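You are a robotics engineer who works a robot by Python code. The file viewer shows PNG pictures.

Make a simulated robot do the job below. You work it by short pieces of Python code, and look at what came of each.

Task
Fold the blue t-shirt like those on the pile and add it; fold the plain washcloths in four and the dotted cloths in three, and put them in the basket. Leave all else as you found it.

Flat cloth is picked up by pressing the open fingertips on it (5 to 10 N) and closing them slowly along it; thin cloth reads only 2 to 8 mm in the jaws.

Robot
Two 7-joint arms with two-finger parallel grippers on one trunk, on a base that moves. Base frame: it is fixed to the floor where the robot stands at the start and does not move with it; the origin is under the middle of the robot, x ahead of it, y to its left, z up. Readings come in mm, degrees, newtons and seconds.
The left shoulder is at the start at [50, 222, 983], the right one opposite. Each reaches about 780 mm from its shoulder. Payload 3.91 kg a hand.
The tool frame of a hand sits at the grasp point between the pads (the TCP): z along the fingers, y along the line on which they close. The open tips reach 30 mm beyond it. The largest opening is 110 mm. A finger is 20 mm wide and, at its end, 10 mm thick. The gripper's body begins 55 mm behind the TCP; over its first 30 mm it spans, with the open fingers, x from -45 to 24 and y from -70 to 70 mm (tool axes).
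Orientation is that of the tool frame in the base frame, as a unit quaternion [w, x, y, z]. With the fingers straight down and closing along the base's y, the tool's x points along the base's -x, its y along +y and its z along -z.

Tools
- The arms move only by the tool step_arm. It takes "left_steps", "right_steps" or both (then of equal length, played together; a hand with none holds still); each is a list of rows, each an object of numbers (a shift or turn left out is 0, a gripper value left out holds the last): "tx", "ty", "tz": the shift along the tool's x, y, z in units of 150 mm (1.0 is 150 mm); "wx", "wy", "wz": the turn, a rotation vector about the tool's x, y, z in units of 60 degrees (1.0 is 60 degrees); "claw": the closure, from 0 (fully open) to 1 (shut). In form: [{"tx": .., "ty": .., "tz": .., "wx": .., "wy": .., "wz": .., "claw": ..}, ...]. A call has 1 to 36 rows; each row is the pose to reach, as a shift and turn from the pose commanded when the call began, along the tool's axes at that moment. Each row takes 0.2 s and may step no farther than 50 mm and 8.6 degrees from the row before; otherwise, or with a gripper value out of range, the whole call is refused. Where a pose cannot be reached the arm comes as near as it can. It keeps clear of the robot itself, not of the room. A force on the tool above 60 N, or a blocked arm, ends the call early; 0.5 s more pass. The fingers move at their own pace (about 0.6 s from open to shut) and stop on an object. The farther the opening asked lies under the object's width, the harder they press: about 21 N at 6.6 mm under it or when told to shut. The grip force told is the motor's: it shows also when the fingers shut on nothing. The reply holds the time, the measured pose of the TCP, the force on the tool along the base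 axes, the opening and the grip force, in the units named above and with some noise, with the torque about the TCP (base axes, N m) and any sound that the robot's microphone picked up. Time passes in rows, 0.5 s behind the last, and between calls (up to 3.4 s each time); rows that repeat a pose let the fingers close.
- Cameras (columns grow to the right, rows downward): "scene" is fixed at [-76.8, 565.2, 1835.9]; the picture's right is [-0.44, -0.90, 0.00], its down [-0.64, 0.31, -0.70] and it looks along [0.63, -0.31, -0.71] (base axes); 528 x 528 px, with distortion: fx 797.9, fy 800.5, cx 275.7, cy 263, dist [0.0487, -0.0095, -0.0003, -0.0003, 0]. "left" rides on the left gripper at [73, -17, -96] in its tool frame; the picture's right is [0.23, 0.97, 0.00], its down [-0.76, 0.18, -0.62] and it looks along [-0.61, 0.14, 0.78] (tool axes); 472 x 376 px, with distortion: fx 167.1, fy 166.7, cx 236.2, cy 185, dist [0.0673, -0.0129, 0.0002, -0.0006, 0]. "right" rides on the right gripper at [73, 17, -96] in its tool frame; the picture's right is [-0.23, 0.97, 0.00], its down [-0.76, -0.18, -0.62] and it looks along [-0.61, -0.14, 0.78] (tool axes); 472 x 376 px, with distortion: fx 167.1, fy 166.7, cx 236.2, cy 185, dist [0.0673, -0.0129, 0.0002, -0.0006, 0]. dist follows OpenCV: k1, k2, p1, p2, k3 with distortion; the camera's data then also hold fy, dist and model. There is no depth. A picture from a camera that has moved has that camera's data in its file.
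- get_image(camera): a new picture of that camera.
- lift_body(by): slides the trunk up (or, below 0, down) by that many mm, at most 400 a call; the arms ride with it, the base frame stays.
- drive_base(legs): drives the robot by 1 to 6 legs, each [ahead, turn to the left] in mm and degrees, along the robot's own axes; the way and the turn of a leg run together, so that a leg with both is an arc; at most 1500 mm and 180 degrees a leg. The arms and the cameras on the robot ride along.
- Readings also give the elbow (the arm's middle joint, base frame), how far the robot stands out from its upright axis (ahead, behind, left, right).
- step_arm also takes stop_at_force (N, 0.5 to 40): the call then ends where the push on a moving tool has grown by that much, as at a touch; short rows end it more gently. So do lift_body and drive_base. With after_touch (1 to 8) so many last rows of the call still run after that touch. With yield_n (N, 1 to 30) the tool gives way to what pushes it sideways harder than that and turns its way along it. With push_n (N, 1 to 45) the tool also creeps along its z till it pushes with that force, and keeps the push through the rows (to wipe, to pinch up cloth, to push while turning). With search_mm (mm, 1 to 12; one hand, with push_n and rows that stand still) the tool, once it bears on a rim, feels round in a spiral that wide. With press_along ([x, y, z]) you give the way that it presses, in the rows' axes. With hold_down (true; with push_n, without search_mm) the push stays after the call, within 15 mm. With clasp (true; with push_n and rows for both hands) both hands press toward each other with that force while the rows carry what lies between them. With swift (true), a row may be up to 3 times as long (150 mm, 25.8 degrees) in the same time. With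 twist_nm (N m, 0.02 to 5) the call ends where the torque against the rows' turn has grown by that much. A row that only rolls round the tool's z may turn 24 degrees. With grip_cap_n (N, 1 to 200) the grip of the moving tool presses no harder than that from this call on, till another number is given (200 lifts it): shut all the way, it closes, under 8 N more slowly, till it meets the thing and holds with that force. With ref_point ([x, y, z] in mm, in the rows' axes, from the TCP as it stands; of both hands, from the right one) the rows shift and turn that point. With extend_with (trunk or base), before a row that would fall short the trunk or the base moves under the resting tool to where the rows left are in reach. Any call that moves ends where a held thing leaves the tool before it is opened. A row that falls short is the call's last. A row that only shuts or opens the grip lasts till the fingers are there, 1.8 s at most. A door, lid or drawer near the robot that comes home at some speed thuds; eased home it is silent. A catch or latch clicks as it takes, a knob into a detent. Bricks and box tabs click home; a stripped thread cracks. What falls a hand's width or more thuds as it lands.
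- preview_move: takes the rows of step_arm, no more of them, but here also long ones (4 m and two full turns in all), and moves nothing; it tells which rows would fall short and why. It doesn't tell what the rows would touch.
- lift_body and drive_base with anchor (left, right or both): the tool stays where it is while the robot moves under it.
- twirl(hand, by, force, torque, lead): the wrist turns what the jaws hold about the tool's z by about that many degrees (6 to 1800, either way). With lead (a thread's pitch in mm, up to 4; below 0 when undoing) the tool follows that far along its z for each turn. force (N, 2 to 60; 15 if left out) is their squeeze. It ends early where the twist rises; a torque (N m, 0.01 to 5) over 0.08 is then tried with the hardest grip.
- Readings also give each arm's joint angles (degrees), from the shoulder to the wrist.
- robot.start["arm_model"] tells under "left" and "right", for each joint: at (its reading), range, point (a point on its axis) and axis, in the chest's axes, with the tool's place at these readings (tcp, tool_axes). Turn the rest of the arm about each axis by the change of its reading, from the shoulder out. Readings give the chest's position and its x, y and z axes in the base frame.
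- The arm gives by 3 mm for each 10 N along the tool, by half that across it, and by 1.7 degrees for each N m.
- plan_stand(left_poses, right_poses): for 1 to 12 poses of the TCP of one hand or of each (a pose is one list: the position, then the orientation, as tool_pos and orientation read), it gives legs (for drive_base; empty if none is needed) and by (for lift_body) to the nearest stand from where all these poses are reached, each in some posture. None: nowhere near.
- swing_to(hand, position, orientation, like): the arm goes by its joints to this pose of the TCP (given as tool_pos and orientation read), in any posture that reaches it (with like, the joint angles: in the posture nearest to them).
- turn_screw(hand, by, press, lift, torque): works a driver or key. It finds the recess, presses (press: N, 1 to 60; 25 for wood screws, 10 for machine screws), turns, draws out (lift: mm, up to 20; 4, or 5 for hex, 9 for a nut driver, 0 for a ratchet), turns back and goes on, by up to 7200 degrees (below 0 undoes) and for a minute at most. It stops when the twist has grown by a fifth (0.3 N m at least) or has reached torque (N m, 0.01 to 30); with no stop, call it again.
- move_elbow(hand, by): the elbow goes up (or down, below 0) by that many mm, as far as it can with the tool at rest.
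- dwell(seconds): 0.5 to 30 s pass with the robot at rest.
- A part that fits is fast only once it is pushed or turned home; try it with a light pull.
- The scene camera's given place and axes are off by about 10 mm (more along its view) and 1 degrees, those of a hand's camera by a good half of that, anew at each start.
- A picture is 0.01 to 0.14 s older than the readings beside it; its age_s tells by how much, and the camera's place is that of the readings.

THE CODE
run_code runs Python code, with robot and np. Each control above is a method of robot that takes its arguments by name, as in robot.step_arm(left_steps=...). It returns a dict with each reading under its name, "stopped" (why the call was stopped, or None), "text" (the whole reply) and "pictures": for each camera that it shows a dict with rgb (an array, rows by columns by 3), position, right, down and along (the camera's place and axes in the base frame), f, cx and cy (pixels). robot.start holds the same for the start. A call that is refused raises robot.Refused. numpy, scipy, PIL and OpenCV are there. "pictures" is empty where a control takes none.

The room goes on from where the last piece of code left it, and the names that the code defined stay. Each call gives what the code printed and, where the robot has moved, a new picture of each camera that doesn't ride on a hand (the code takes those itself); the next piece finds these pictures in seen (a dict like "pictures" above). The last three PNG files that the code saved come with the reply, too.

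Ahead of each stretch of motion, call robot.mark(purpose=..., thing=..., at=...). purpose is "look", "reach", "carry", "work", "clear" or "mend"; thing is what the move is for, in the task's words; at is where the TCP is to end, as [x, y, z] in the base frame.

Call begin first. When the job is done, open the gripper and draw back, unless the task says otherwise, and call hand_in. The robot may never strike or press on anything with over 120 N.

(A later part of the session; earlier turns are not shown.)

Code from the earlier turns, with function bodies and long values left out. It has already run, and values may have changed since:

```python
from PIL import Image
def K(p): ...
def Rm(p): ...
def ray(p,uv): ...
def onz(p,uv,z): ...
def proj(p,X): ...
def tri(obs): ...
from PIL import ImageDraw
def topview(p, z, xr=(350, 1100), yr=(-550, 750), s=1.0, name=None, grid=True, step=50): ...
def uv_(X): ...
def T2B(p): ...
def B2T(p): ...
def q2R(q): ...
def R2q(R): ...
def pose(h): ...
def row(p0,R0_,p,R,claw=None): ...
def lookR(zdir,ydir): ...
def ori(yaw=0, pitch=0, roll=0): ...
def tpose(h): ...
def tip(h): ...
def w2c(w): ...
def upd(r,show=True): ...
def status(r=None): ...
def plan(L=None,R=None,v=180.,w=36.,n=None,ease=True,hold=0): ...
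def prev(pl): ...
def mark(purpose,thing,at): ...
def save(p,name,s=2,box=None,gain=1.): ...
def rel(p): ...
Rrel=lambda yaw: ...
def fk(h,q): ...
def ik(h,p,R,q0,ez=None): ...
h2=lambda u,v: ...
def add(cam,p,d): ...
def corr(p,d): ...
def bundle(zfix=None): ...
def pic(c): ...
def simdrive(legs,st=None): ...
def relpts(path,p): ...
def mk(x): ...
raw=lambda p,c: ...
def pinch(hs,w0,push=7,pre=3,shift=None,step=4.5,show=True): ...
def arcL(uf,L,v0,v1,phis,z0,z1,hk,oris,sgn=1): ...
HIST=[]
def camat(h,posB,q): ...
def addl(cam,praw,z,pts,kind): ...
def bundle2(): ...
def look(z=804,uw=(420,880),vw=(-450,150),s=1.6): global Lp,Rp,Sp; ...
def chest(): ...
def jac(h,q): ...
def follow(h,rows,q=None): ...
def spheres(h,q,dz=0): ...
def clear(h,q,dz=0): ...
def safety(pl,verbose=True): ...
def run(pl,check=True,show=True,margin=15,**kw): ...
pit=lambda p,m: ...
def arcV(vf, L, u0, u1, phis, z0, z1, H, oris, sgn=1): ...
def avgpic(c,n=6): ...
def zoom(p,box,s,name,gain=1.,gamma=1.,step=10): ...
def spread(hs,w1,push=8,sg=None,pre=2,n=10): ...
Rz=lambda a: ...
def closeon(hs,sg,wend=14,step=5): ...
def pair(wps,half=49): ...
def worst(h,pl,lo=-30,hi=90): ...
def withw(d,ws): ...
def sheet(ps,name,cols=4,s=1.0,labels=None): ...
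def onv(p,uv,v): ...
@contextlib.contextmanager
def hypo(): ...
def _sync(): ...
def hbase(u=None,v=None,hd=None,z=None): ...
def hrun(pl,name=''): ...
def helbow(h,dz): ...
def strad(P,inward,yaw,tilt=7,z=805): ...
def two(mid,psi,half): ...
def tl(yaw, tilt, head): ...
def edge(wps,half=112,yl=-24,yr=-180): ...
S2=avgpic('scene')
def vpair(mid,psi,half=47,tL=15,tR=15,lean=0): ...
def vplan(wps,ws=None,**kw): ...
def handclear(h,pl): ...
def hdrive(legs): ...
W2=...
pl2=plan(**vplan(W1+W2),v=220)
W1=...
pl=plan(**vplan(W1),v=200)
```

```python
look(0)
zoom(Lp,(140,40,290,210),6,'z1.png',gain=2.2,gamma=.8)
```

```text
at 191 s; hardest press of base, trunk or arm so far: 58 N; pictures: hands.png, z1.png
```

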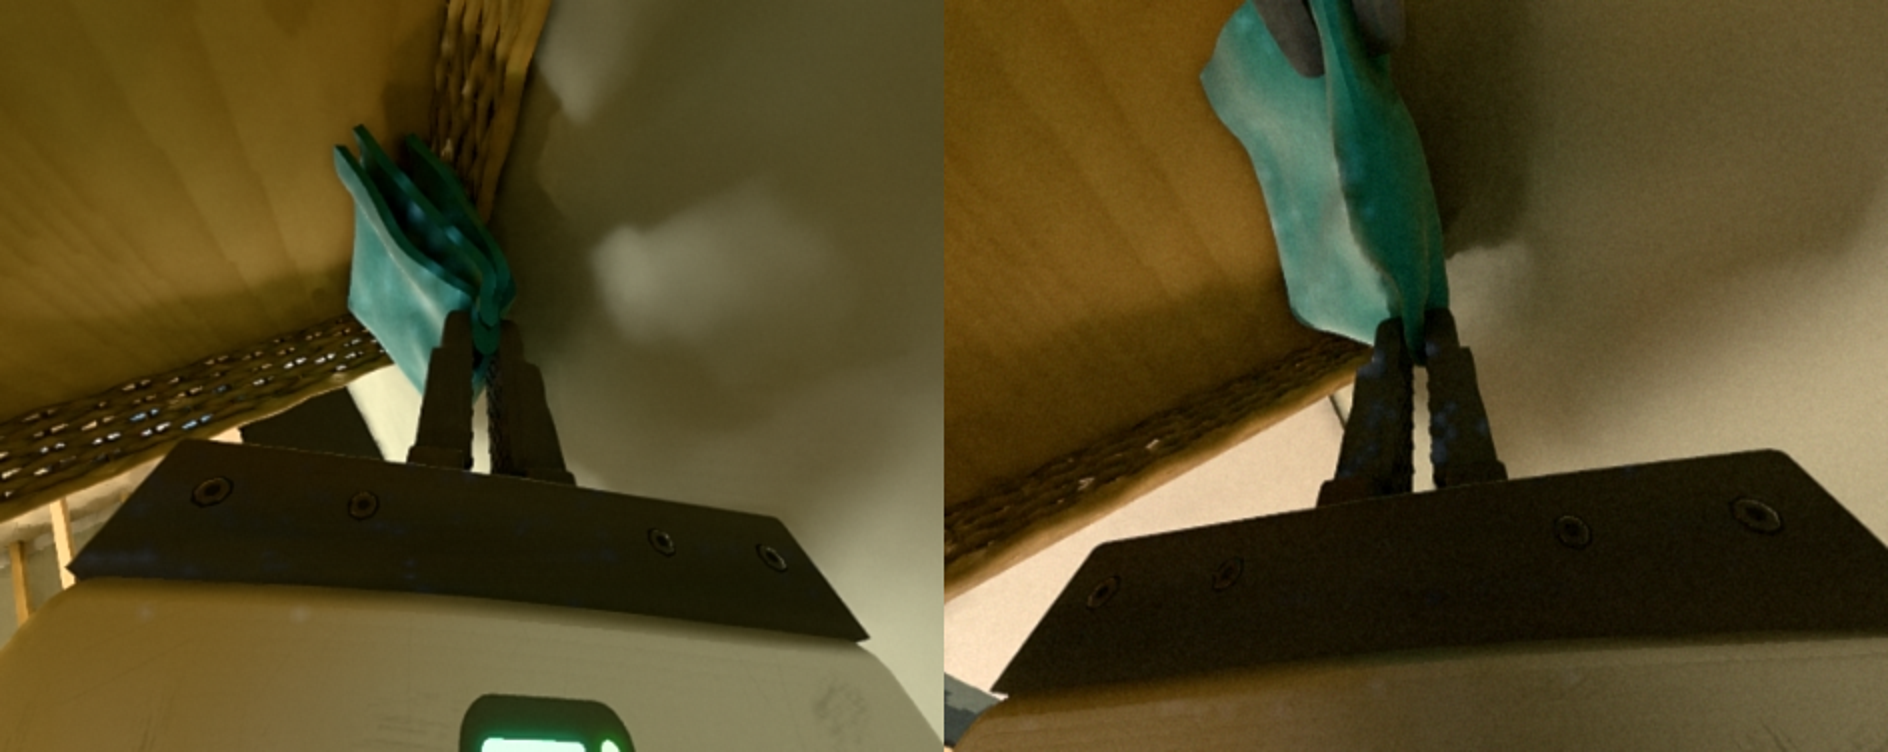

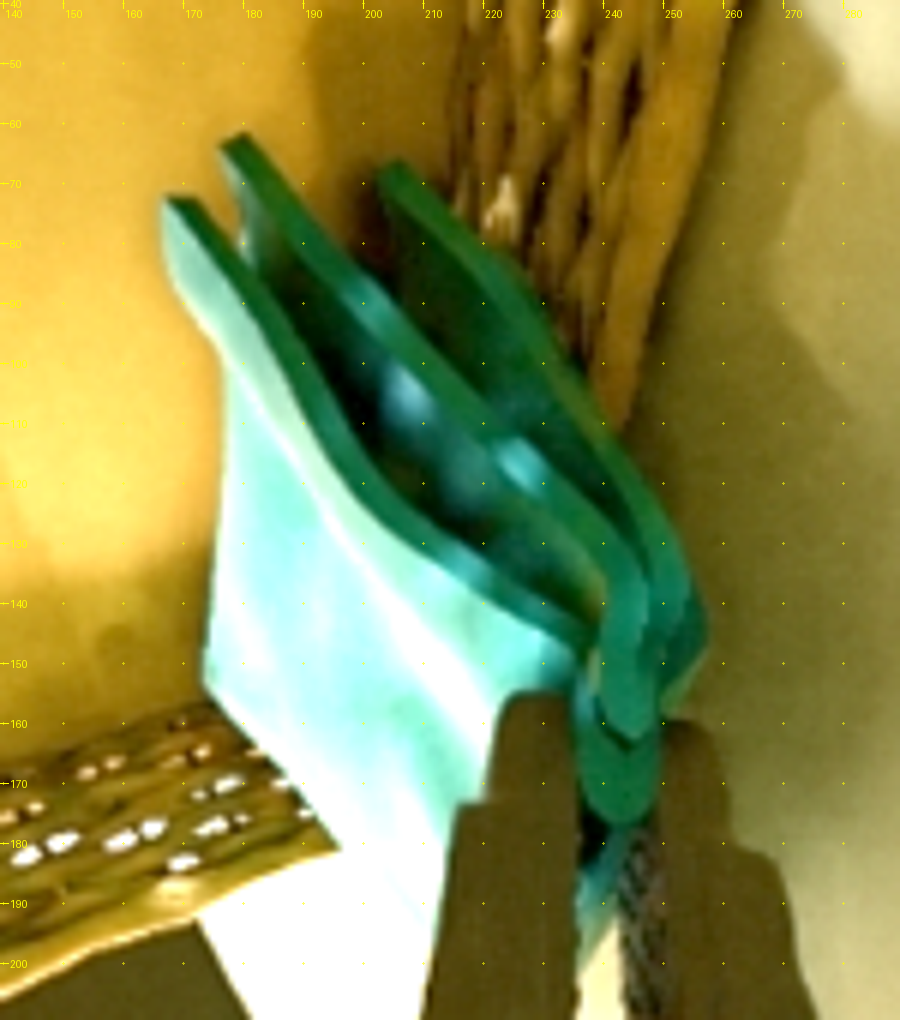

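```python
W2=[((934,104,1232),-90,45.5,22,8,45),((904,104,1219),-90,45.5,22,8,52),((878,104,1203),-90,45.5,22,8,48)]
pl=plan(**vplan(W2),v=110);[handclear(h,pl) for h in('left','right')]
run(pl)
look(0)
```

```text
left hand to basket {}
   right hand to basket {'right': (23, 5)}
  left end elbow [ 476.  328. 1233.] q [ 87.  42. -66.  85.  88. -60. -75.] ['basketfront:hand 53 (row 5)', 'wall:hand 52 (row 1)']
  right end elbow [ 688. -259. 1349.] q [ 113.    2.  -98.   77. -114.   79.   -0.] ['basketfront:hand 52 (row 5)', 'wall:hand 54 (row 1)']
left tip [ 877.8  149.8 1203.3] z [ 0.69 -0.38 -0.62] y [ 0.67 -0.    0.75] F [-0.8, -1.1, -1.7] w 8.2 g 19.9 elb [ 473.  330. 1238.] q [88.3, 42.9, -67.9, 84.9, 89.6, -58.9, -75.1]
right tip [ 878.3   58.6 1203.7] z [ 0.74  0.14 -0.66] y [ 0.67 -0.    0.75] F [1.4, 0.5, -0.3] w 7.6 g 19.1 elb [ 687. -258. 1351.] q [113.0, 2.0, -99.1, 76.3, -114.0, 79.3, 0.3]
t 192.6 base [ 316. -141.] 16.0 chest [ 315. -143. 1238.]
{"left joints allow a turn about the tool's z of": [90.0, -240.0], "right joints allow a turn about the tool's z of": [200.0, -170.0], 'hardest press of base, trunk or arm so far': '58 N'}
at 193 s; hardest press of base, trunk or arm so far: 58 N; pictures: scene, hands.png
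```

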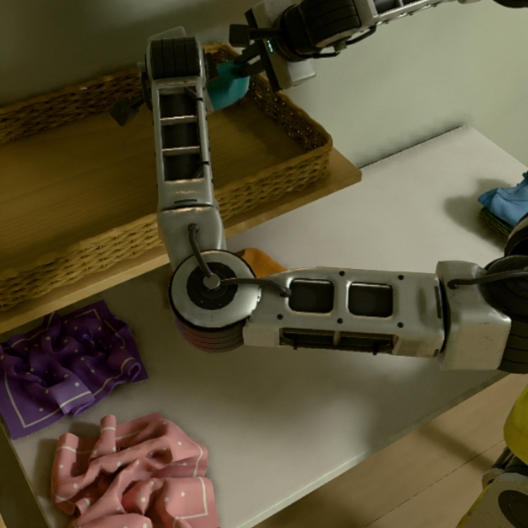

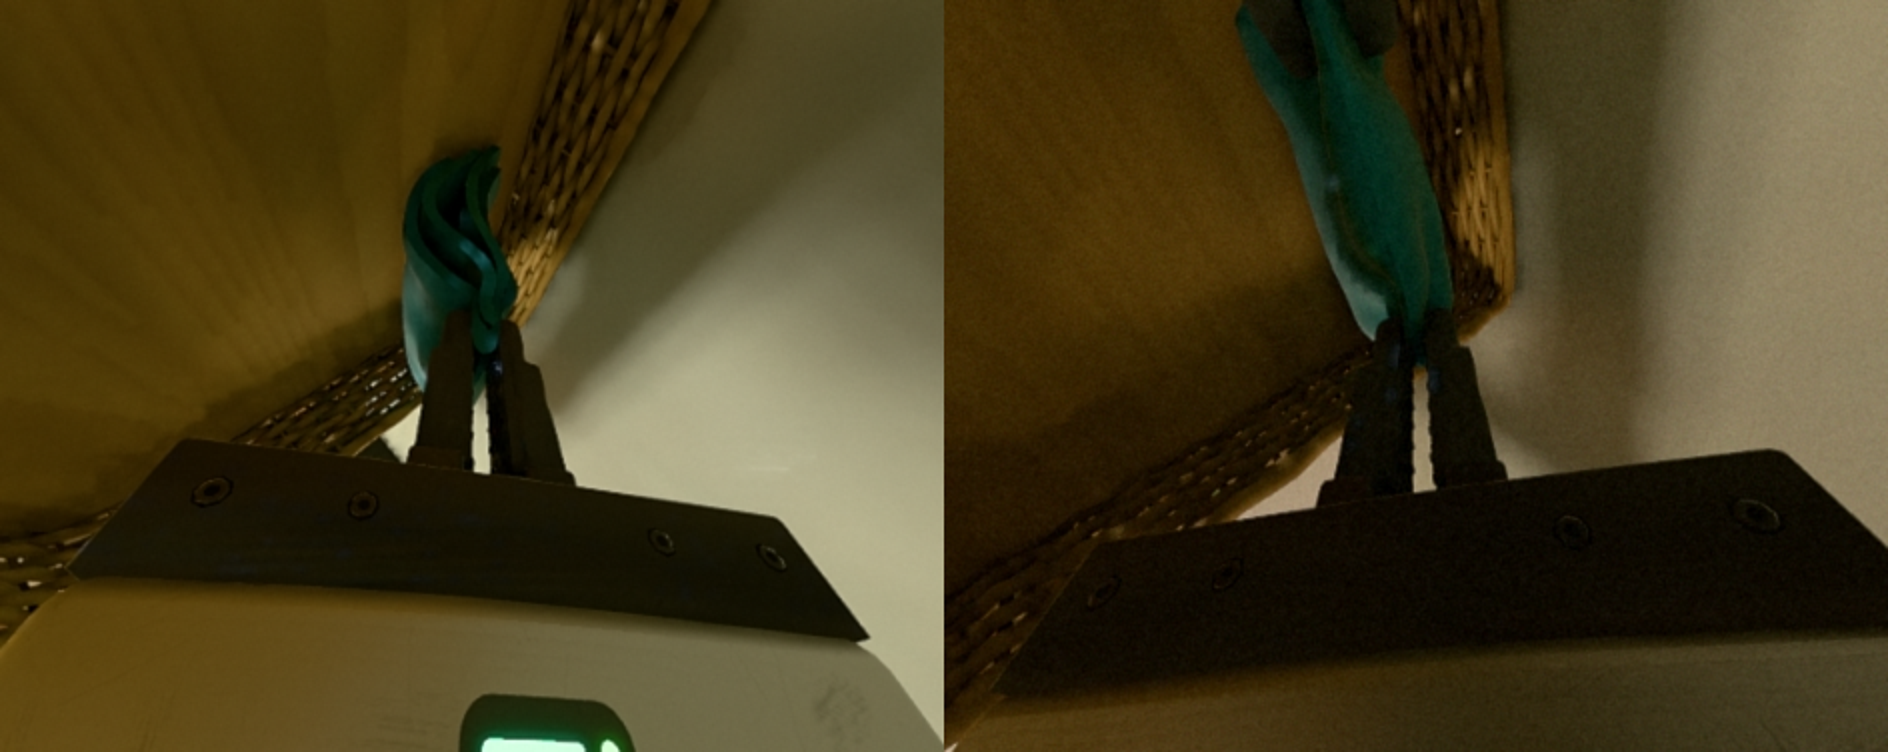

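```python
print(onz(Lp,(249,74),1128).round(0))
W2=[((863,103,1176),-90,45.5,22,8,36),((860,103,1153),-90,45.5,22,8,24),((872,103,1145),-90,45.5,22,8,19)]
pl=plan(**vplan(W2),v=70);[handclear(h,pl) for h in('left','right')]
run(pl)
look(1135,(780,1000),(0,220),3)
```

```text
[ 958.  166. 1128.]
   left hand to basket {}
   right hand to basket {'right': (12, 4)}
  left end elbow [ 531.  275. 1258.] q [ 93.  28. -73.  57. 100. -83. -79.] ['basketfront:hand 47 (row 3)']
  right end elbow [ 694. -238. 1311.] q [104.  -1. -91.  54. -93.  84. -20.] ['basketfront:hand 48 (row 3)']
left tip [ 871.2  148.3 1146.8] z [ 0.3  -0.37 -0.88] y [0.95 0.   0.32] F [-0.8, -0.8, 3.4] w 7.9 g 19.0 elb [ 533.  273. 1257.] q [92.8, 27.1, -72.2, 57.1, 98.7, -84.3, -78.7]
right tip [ 870.9   58.2 1145.6] z [ 0.32  0.15 -0.93] y [0.94 0.   0.33] F [-2.6, 2.2, 1.4] w 7.4 g 18.8 elb [ 694. -239. 1310.] q [104.1, -1.1, -90.7, 54.5, -93.2, 83.4, -19.5]
t 194.3 base [ 316. -141.] 16.0 chest [ 315. -143. 1238.]
{"left joints allow a turn about the tool's z of": [90.0, -250.0], "right joints allow a turn about the tool's z of": [190.0, -150.0], 'hardest press of base, trunk or arm so far': '58 N'}
at 194 s; hardest press of base, trunk or arm so far: 58 N; pictures: scene, hands.png, tops.png
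```

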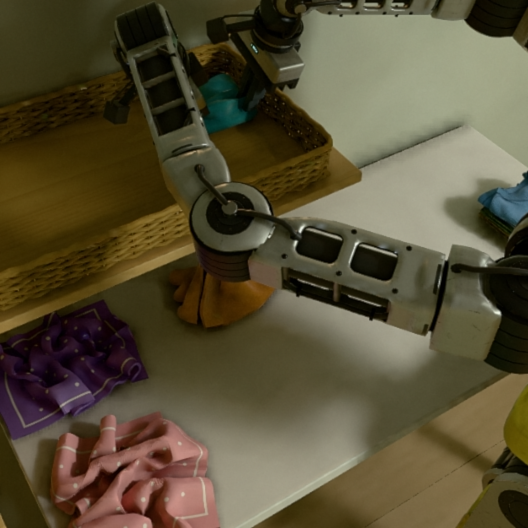

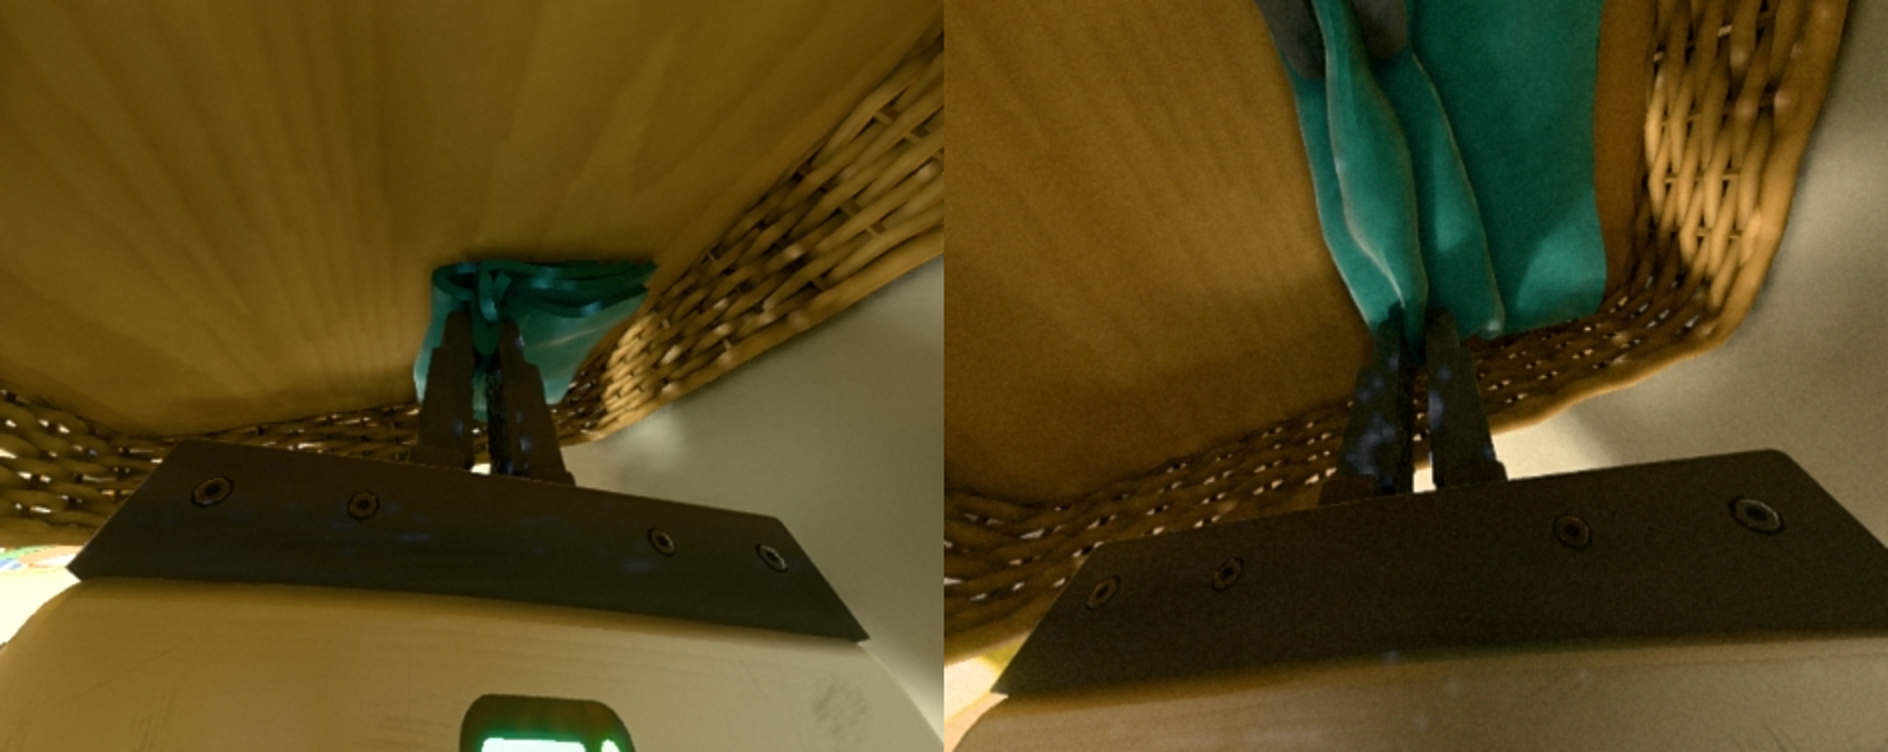

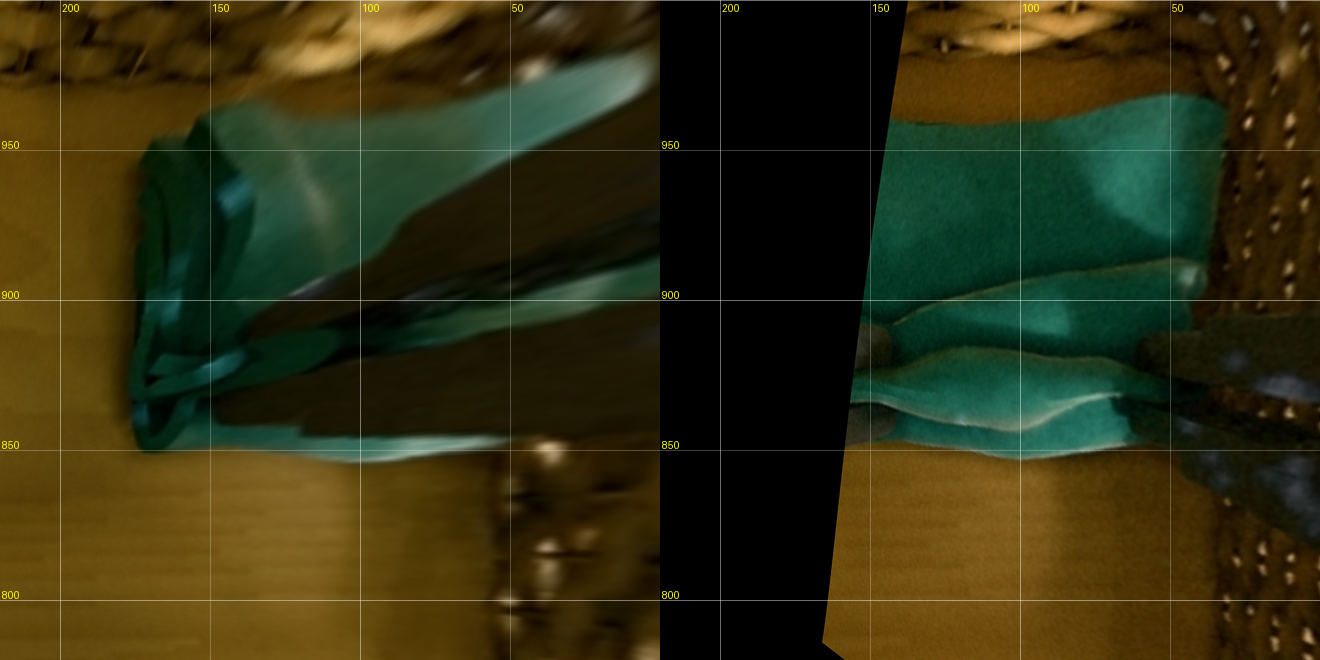

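```python
W2=[((858,103,1149),-90,45.5,22,8,21),((843,103,1145),-90,45.5,22,8,22)]
pl=plan(**vplan(W2),v=60);[handclear(h,pl) for h in('left','right')]
run(pl)
look(1135,(780,1000),(0,220),3)
```

```text
left hand to basket {'front': (55, 4)}
   right hand to basket {'front': (55, 4), 'right': (12, 1)}
  left end elbow [ 502.  306. 1246.] q [ 90.  36. -71.  72.  98. -80. -73.] ['basketfront:hand 40 (row 4)']
  right end elbow [ 697. -253. 1317.] q [105.   2. -92.  66. -95.  83. -10.] ['basketfront:hand 41 (row 4)']
left tip [ 844.   149.1 1143.5] z [ 0.35 -0.37 -0.86] y [0.93 0.   0.37] F [0.7, -0.2, -0.1] w 8.0 g 19.1 elb [ 504.  305. 1245.] q [90.1, 35.5, -70.9, 72.1, 97.6, -80.9, -73.3]
right tip [ 844.3   57.1 1145. ] z [ 0.37  0.13 -0.92] y [0.93 0.   0.37] F [0.9, 2.4, 1.8] w 7.4 g 19.2 elb [ 697. -251. 1317.] q [105.5, 1.2, -91.8, 65.3, -95.2, 83.8, -10.8]
t 195.4 base [ 316. -141.] 16.0 chest [ 315. -143. 1238.]
{"left joints allow a turn about the tool's z of": [90.0, -250.0], "right joints allow a turn about the tool's z of": [180.0, -160.0], 'hardest press of base, trunk or arm so far': '58 N'}
at 195 s; hardest press of base, trunk or arm so far: 58 N; pictures: scene, hands.png, tops.png
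```

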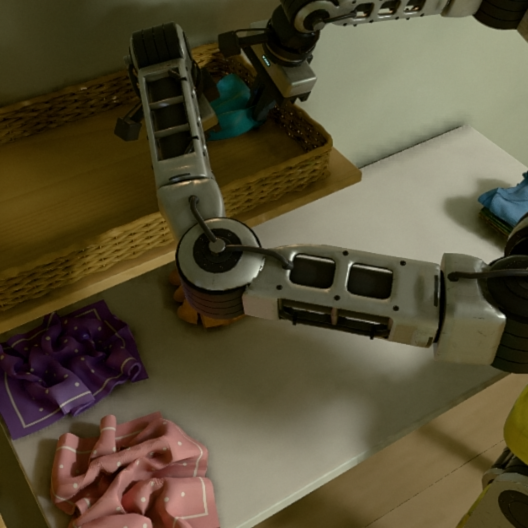

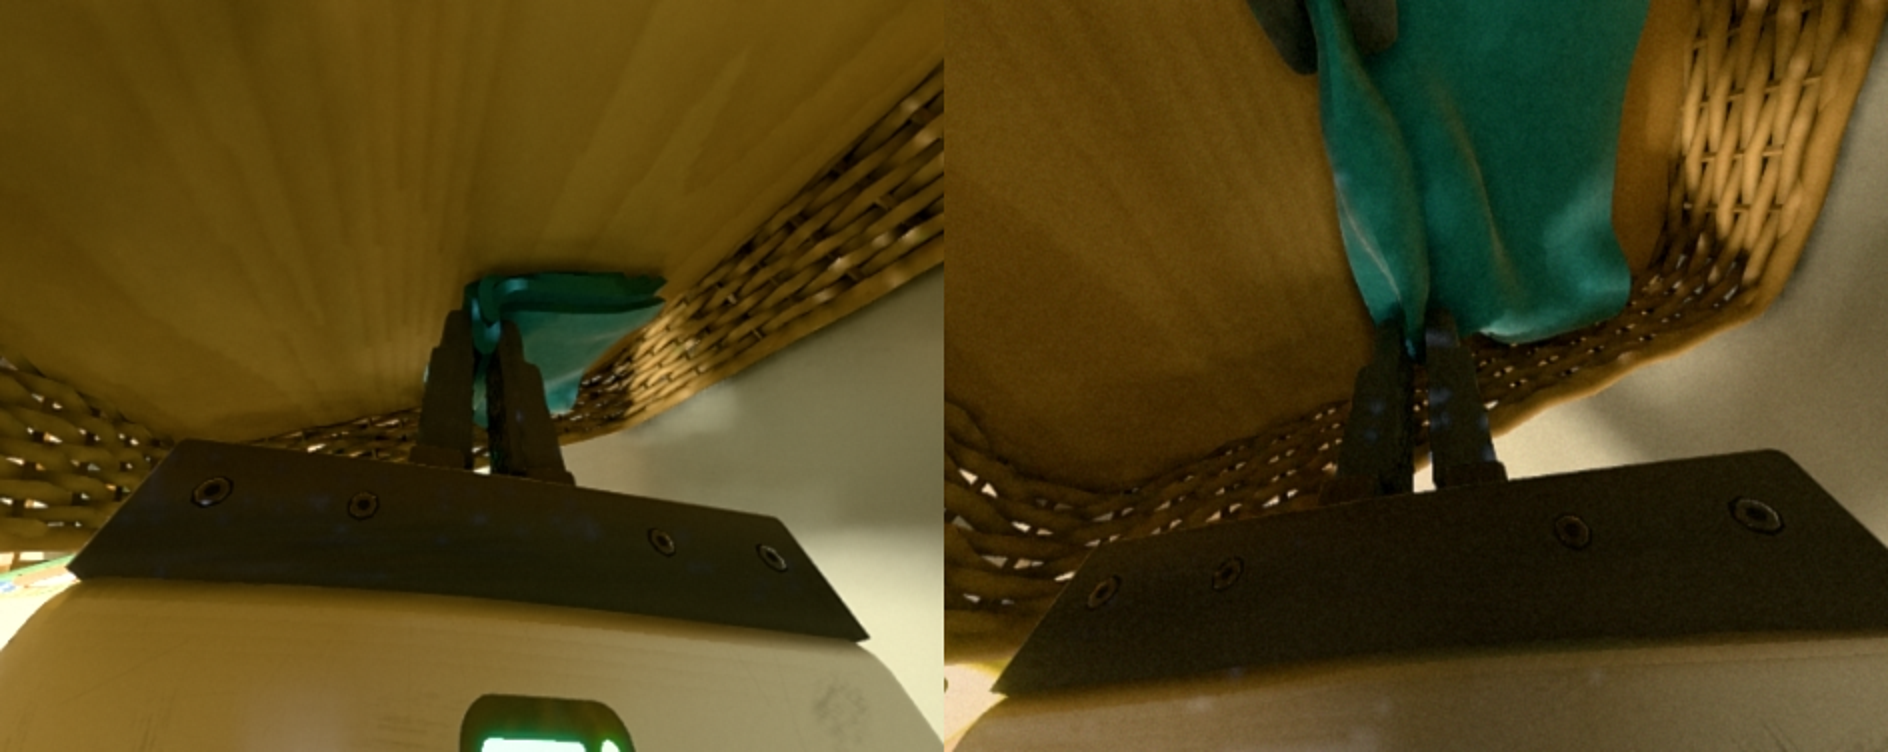

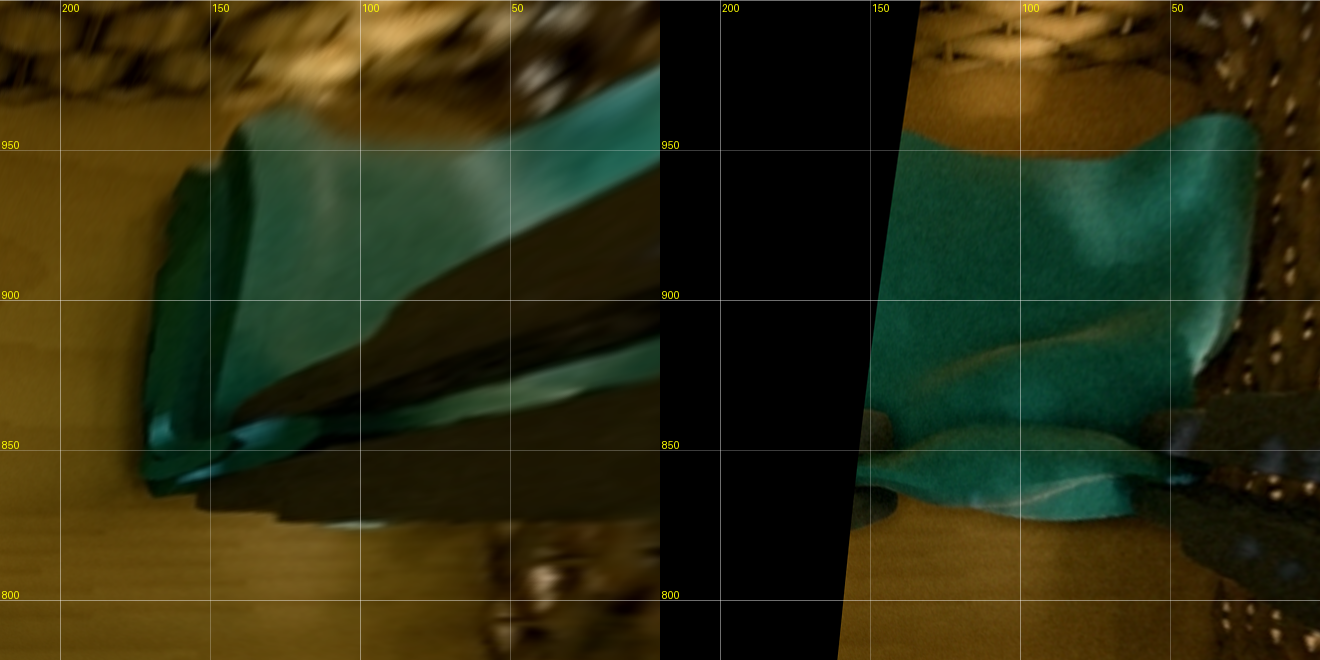

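```python
W3=[((838,110,1145),-90,45.5,22,8,22),((834,110,1146),-90,45.5,22,8,22),((822,110,1147),-90,45.5,22,8,22),((800,110,1156),-90,45.5,22,8,18),((795,112,1215),-90,48,20,10,18)]
pl=plan(**vplan(W3,[0,13,36,36,36]),v=70);[handclear(h,pl) for h in('left','right')]
mark('clear','teal washcloth',[790,112,1243])
run(pl)
look(1138,(760,1000),(0,220),3)
```

```text
left hand to basket {'front': (25, 4)}
   right hand to basket {'front': (31, 4), 'right': (13, 1)}
  left end elbow [ 487.  316. 1280.] q [ 98.  39. -69.  76. 102. -93. -68.] ['basketfront:hand 24 (row 3)']
  right end elbow [ 685. -251. 1350.] q [112.   0. -85.  66. -88.  91.  -9.] ['basketfront:hand 26 (row 3)']
left tip [ 795.1  160.3 1215. ] z [ 0.29 -0.35 -0.89] y [ 0.95 -0.01  0.31] F [-0.9, 1.1, -0.7] w 36.0 g 0.0 elb [ 486.  317. 1280.] q [97.6, 38.9, -68.3, 76.1, 102.0, -92.8, -68.0]
right tip [ 794.3   64.  1214.7] z [ 0.31  0.17 -0.94] y [ 0.95 -0.    0.31] F [0.1, 0.2, -1.5] w 36.1 g 0.0 elb [ 686. -251. 1352.] q [111.8, 0.7, -85.3, 67.3, -88.6, 90.6, -7.8]
t 197.6 base [ 316. -141.] 16.0 chest [ 315. -143. 1240.]
{"left joints allow a turn about the tool's z of": [100.0, -240.0], "right joints allow a turn about the tool's z of": [180.0, -160.0], 'hardest press of base, trunk or arm so far': '58 N'}
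at 198 s; hardest press of base, trunk or arm so far: 58 N; pictures: scene, hands.png, tops.png
```

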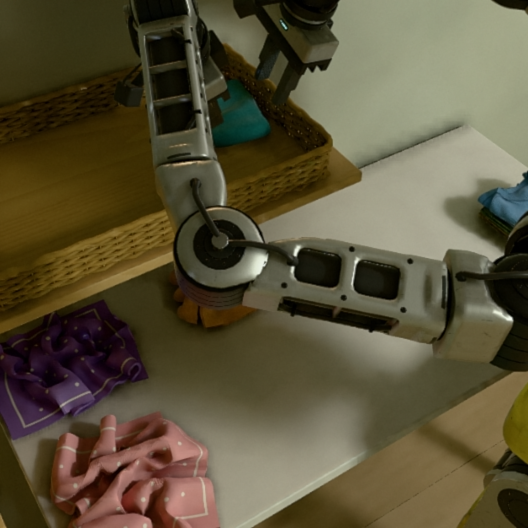

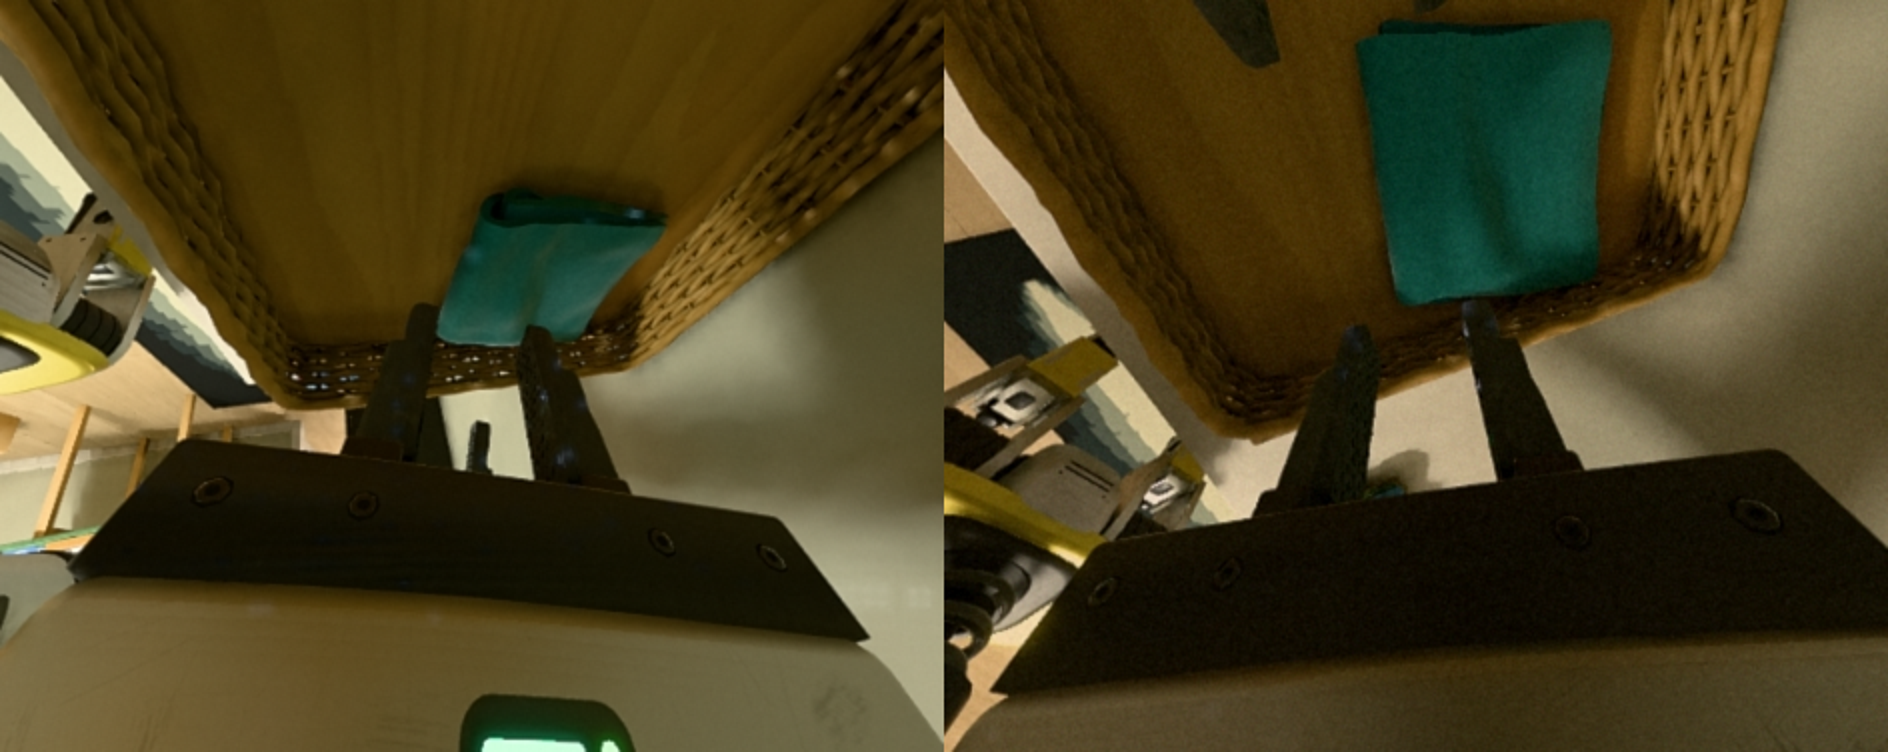

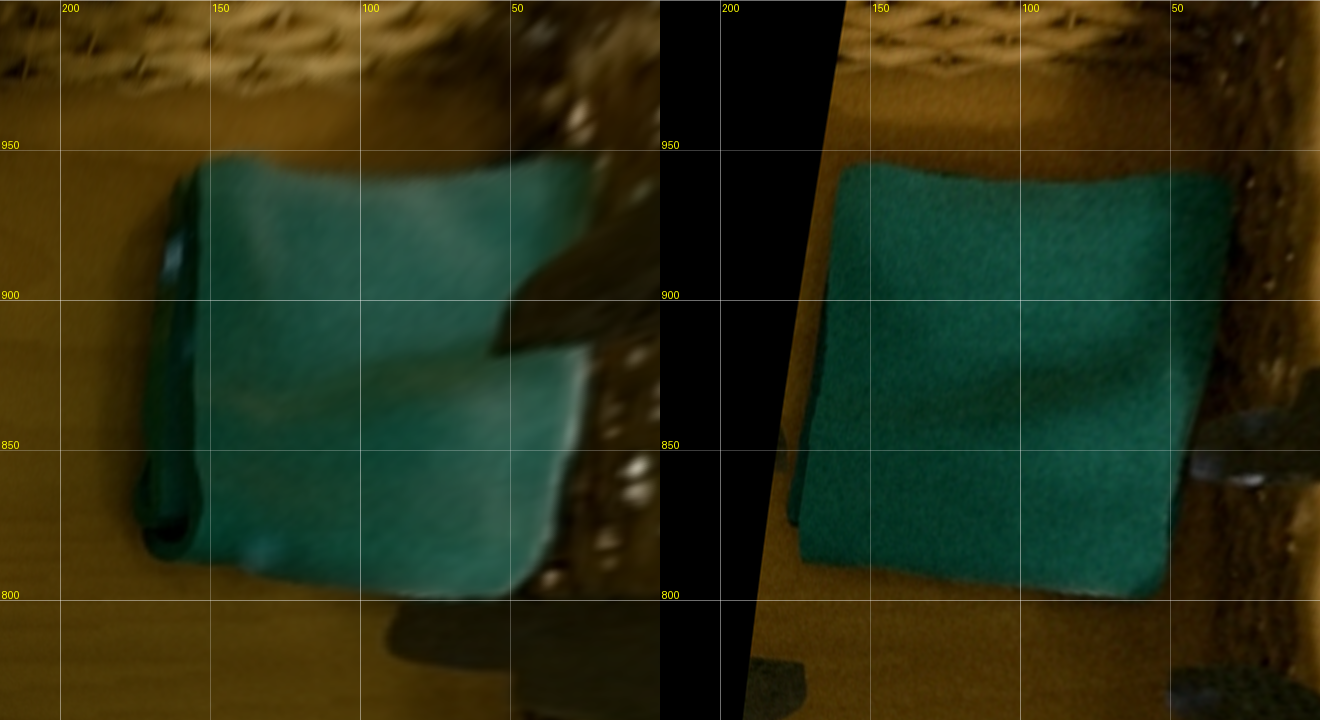

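```python
def vp(aL,aR,lean,tL=21,tR=9):
    return (aL,Rz(-90)*ori(0,tL,lean)),(aR,Rz(-90)*ori(0,-tR,lean))
Ws=[(vp([790,158,1165],[779,66,1165],9),8),(vp([792,157,1134],[781,66,1133],6),0),(vp([828,157,1134],[828,66,1133],6),0),(vp([815,160,1150],[815,66,1150],8),0),(vp([790,165,1215],[790,62,1215],16),8)]
pl=plan(L=[(*w[0],o) for w,o in Ws],R=[(*w[1],o) for w,o in Ws],v=80);[handclear(h,pl) for h in('left','right')]
mark('carry','teal washcloth',[828,110,1163])
run(pl)
look(1138,(760,1000),(0,220),3)
```

```text
left hand to basket {'front': (27, 6)}
   right hand to basket {'front': (25, 6), 'right': (18, 6)}
  left end elbow [ 487.  316. 1281.] q [ 98.  39. -69.  75. 103. -95. -68.] ['basketfront:hand 29 (row 6)']
  right end elbow [ 684. -249. 1352.] q [112.   0. -85.  66. -87.  92.  -9.] ['basketfront:hand 24 (row 6)']
left tip [ 789.6  165.5 1214.9] z [ 0.26 -0.36 -0.9 ] y [0.96 0.   0.28] F [-0.1, 1.6, -0.7] w 8.2 g 0.1 elb [ 485.  316. 1283.] q [99.5, 39.0, -70.2, 74.2, 104.4, -94.3, -68.1]
right tip [ 790.1   62.2 1214.9] z [ 0.28  0.16 -0.95] y [0.96 0.   0.28] F [-0.2, 0.0, -0.5] w 8.0 g 0.1 elb [ 683. -248. 1349.] q [112.1, -0.1, -84.6, 65.0, -86.7, 92.6, -9.3]
t 201.0 base [ 316. -141.] 16.0 chest [ 315. -143. 1236.]
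{"left joints allow a turn about the tool's z of": [100.0, -240.0], "right joints allow a turn about the tool's z of": [180.0, -160.0], 'hardest press of base, trunk or arm so far': '58 N'}
at 201 s; hardest press of base, trunk or arm so far: 58 N; pictures: scene, hands.png, tops.png
```

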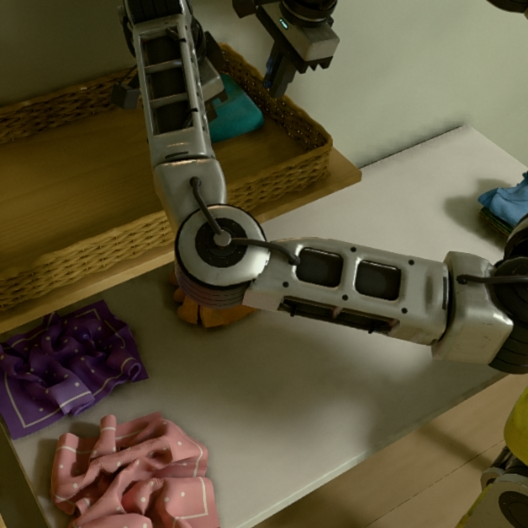

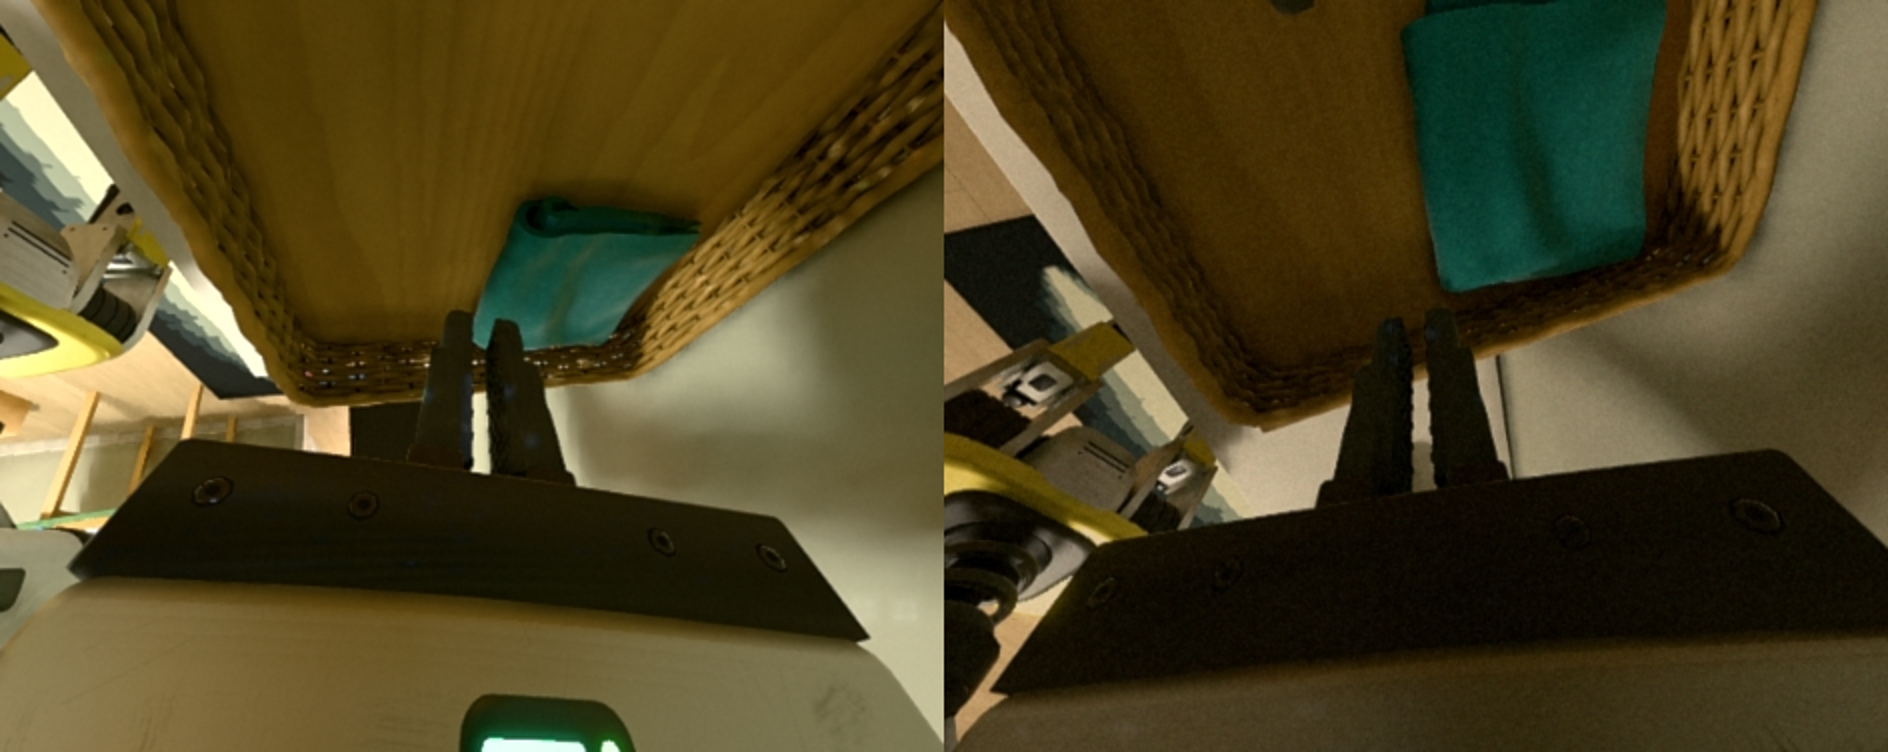

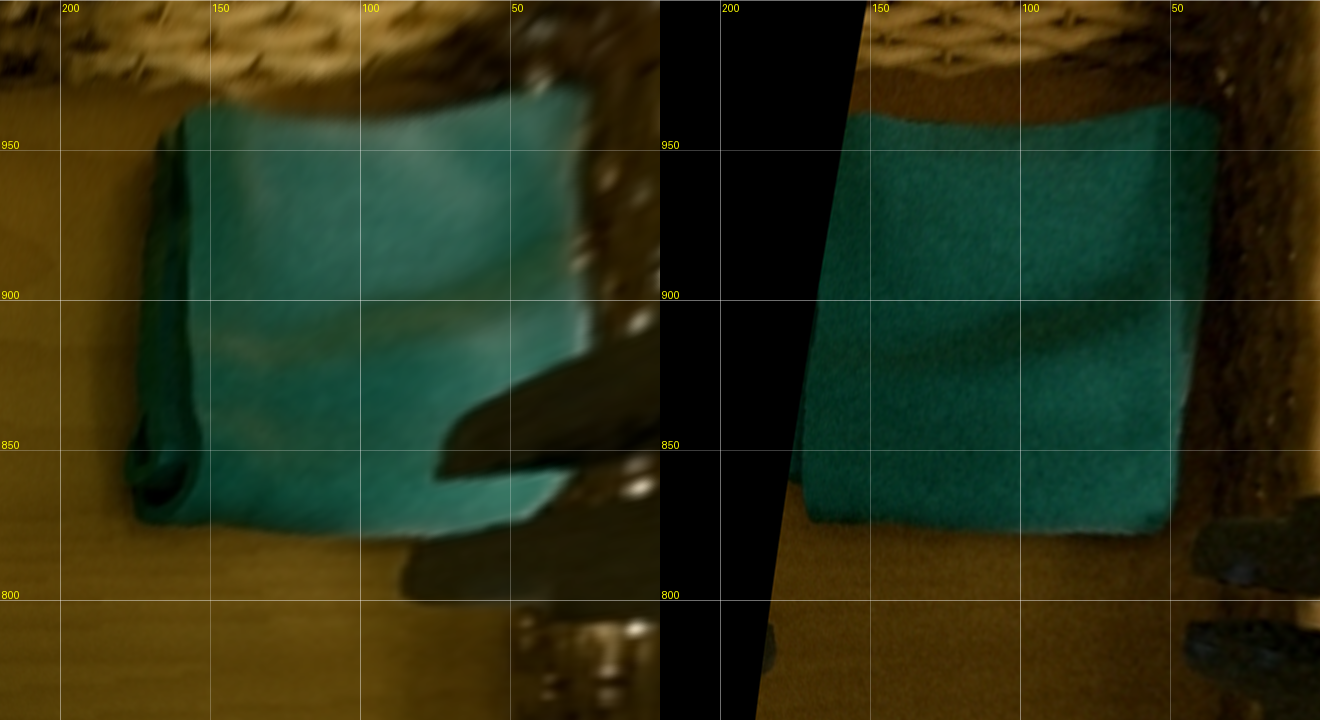

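```python
print([(i,H['t']) for i,H in enumerate(HIST)][35:])
def crop3(p,X,r,size=460,gain=2.):
    c=proj(p,np.array([X],float))[0]; d=np.linalg.norm(np.array(X)-p['position']); e=proj(p,np.array([np.array(X)+p['right']*r],float))[0]; R_=max(12,np.linalg.norm(e-c))
    im=Image.fromarray((np.clip(p['rgb']/255*gain,0,1)**.85*255).astype(np.uint8)).crop((int(c[0]-R_),int(c[1]-R_),int(c[0]+R_),int(c[1]+R_))); return im.resize((size,size),Image.BICUBIC)
cand=[]
for i,H in enumerate(HIST):
    for h in('left','right'):
        p=H[h];a=p['rgb'].astype(int); m=(a[...,0]>60)&(a[...,0]>1.7*a[...,1])&(a[...,2]<.35*a[...,1]+5)
        c=proj(p,np.array([[840,130,820.]]))[0]
        if -20<c[0]<490 and -20<c[1]<280 and (np.array([840,130,820.])-p['position'])@p['along']>0 and p['position'][2]<1240: cand.append((int(m.sum()),i,h))
cand.sort(reverse=True); print(cand[:16])
im=Image.new('RGB',(460*4,460*3));d=ImageDraw.Draw(im)
for k,(n,i,h) in enumerate(cand[:11]):
    im.paste(crop3(HIST[i][h],[840,130,820],135),((k%4)*460,(k//4)*460)); d.text(((k%4)*460+3,(k//4)*460+3),f"{i}{h} {HIST[i][h]['position'].round(0)}",fill='cyan')
im.paste(crop3(S2,[840,130,820],135),(3*460,2*460)); im.save('s1.png')
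Sx=HIST[39]['scene']; zoom(Sx,(160,235,300,340),8,'z1.png',gain=2,gamma=.85)
```

```text
[(35, 142.5), (36, 148.0), (37, 149.6), (38, 153.4), (39, 157.6), (40, 159.8), (41, 164.2), (42, 166.4), (43, 167.6), (44, 169.8), (45, 172.4), (46, 177.2), (47, 180.9), (48, 184.6), (49, 189.3), (50, 189.3), (51, 192.6), (52, 194.3), (53, 195.4), (54, 197.6), (55, 201.0)]
[(4730, 39, 'right'), (3395, 15, 'left'), (3305, 17, 'left'), (3140, 18, 'left'), (3059, 19, 'left'), (3055, 13, 'left'), (3005, 11, 'left'), (2997, 20, 'left'), (2964, 16, 'left'), (2946, 39, 'left'), (2944, 12, 'left'), (2936, 14, 'left'), (2733, 21, 'left'), (2724, 22, 'left'), (1271, 40, 'left'), (1262, 36, 'left')]
at 201 s; hardest press of base, trunk or arm so far: 58 N; pictures: s1.png, z1.png
```

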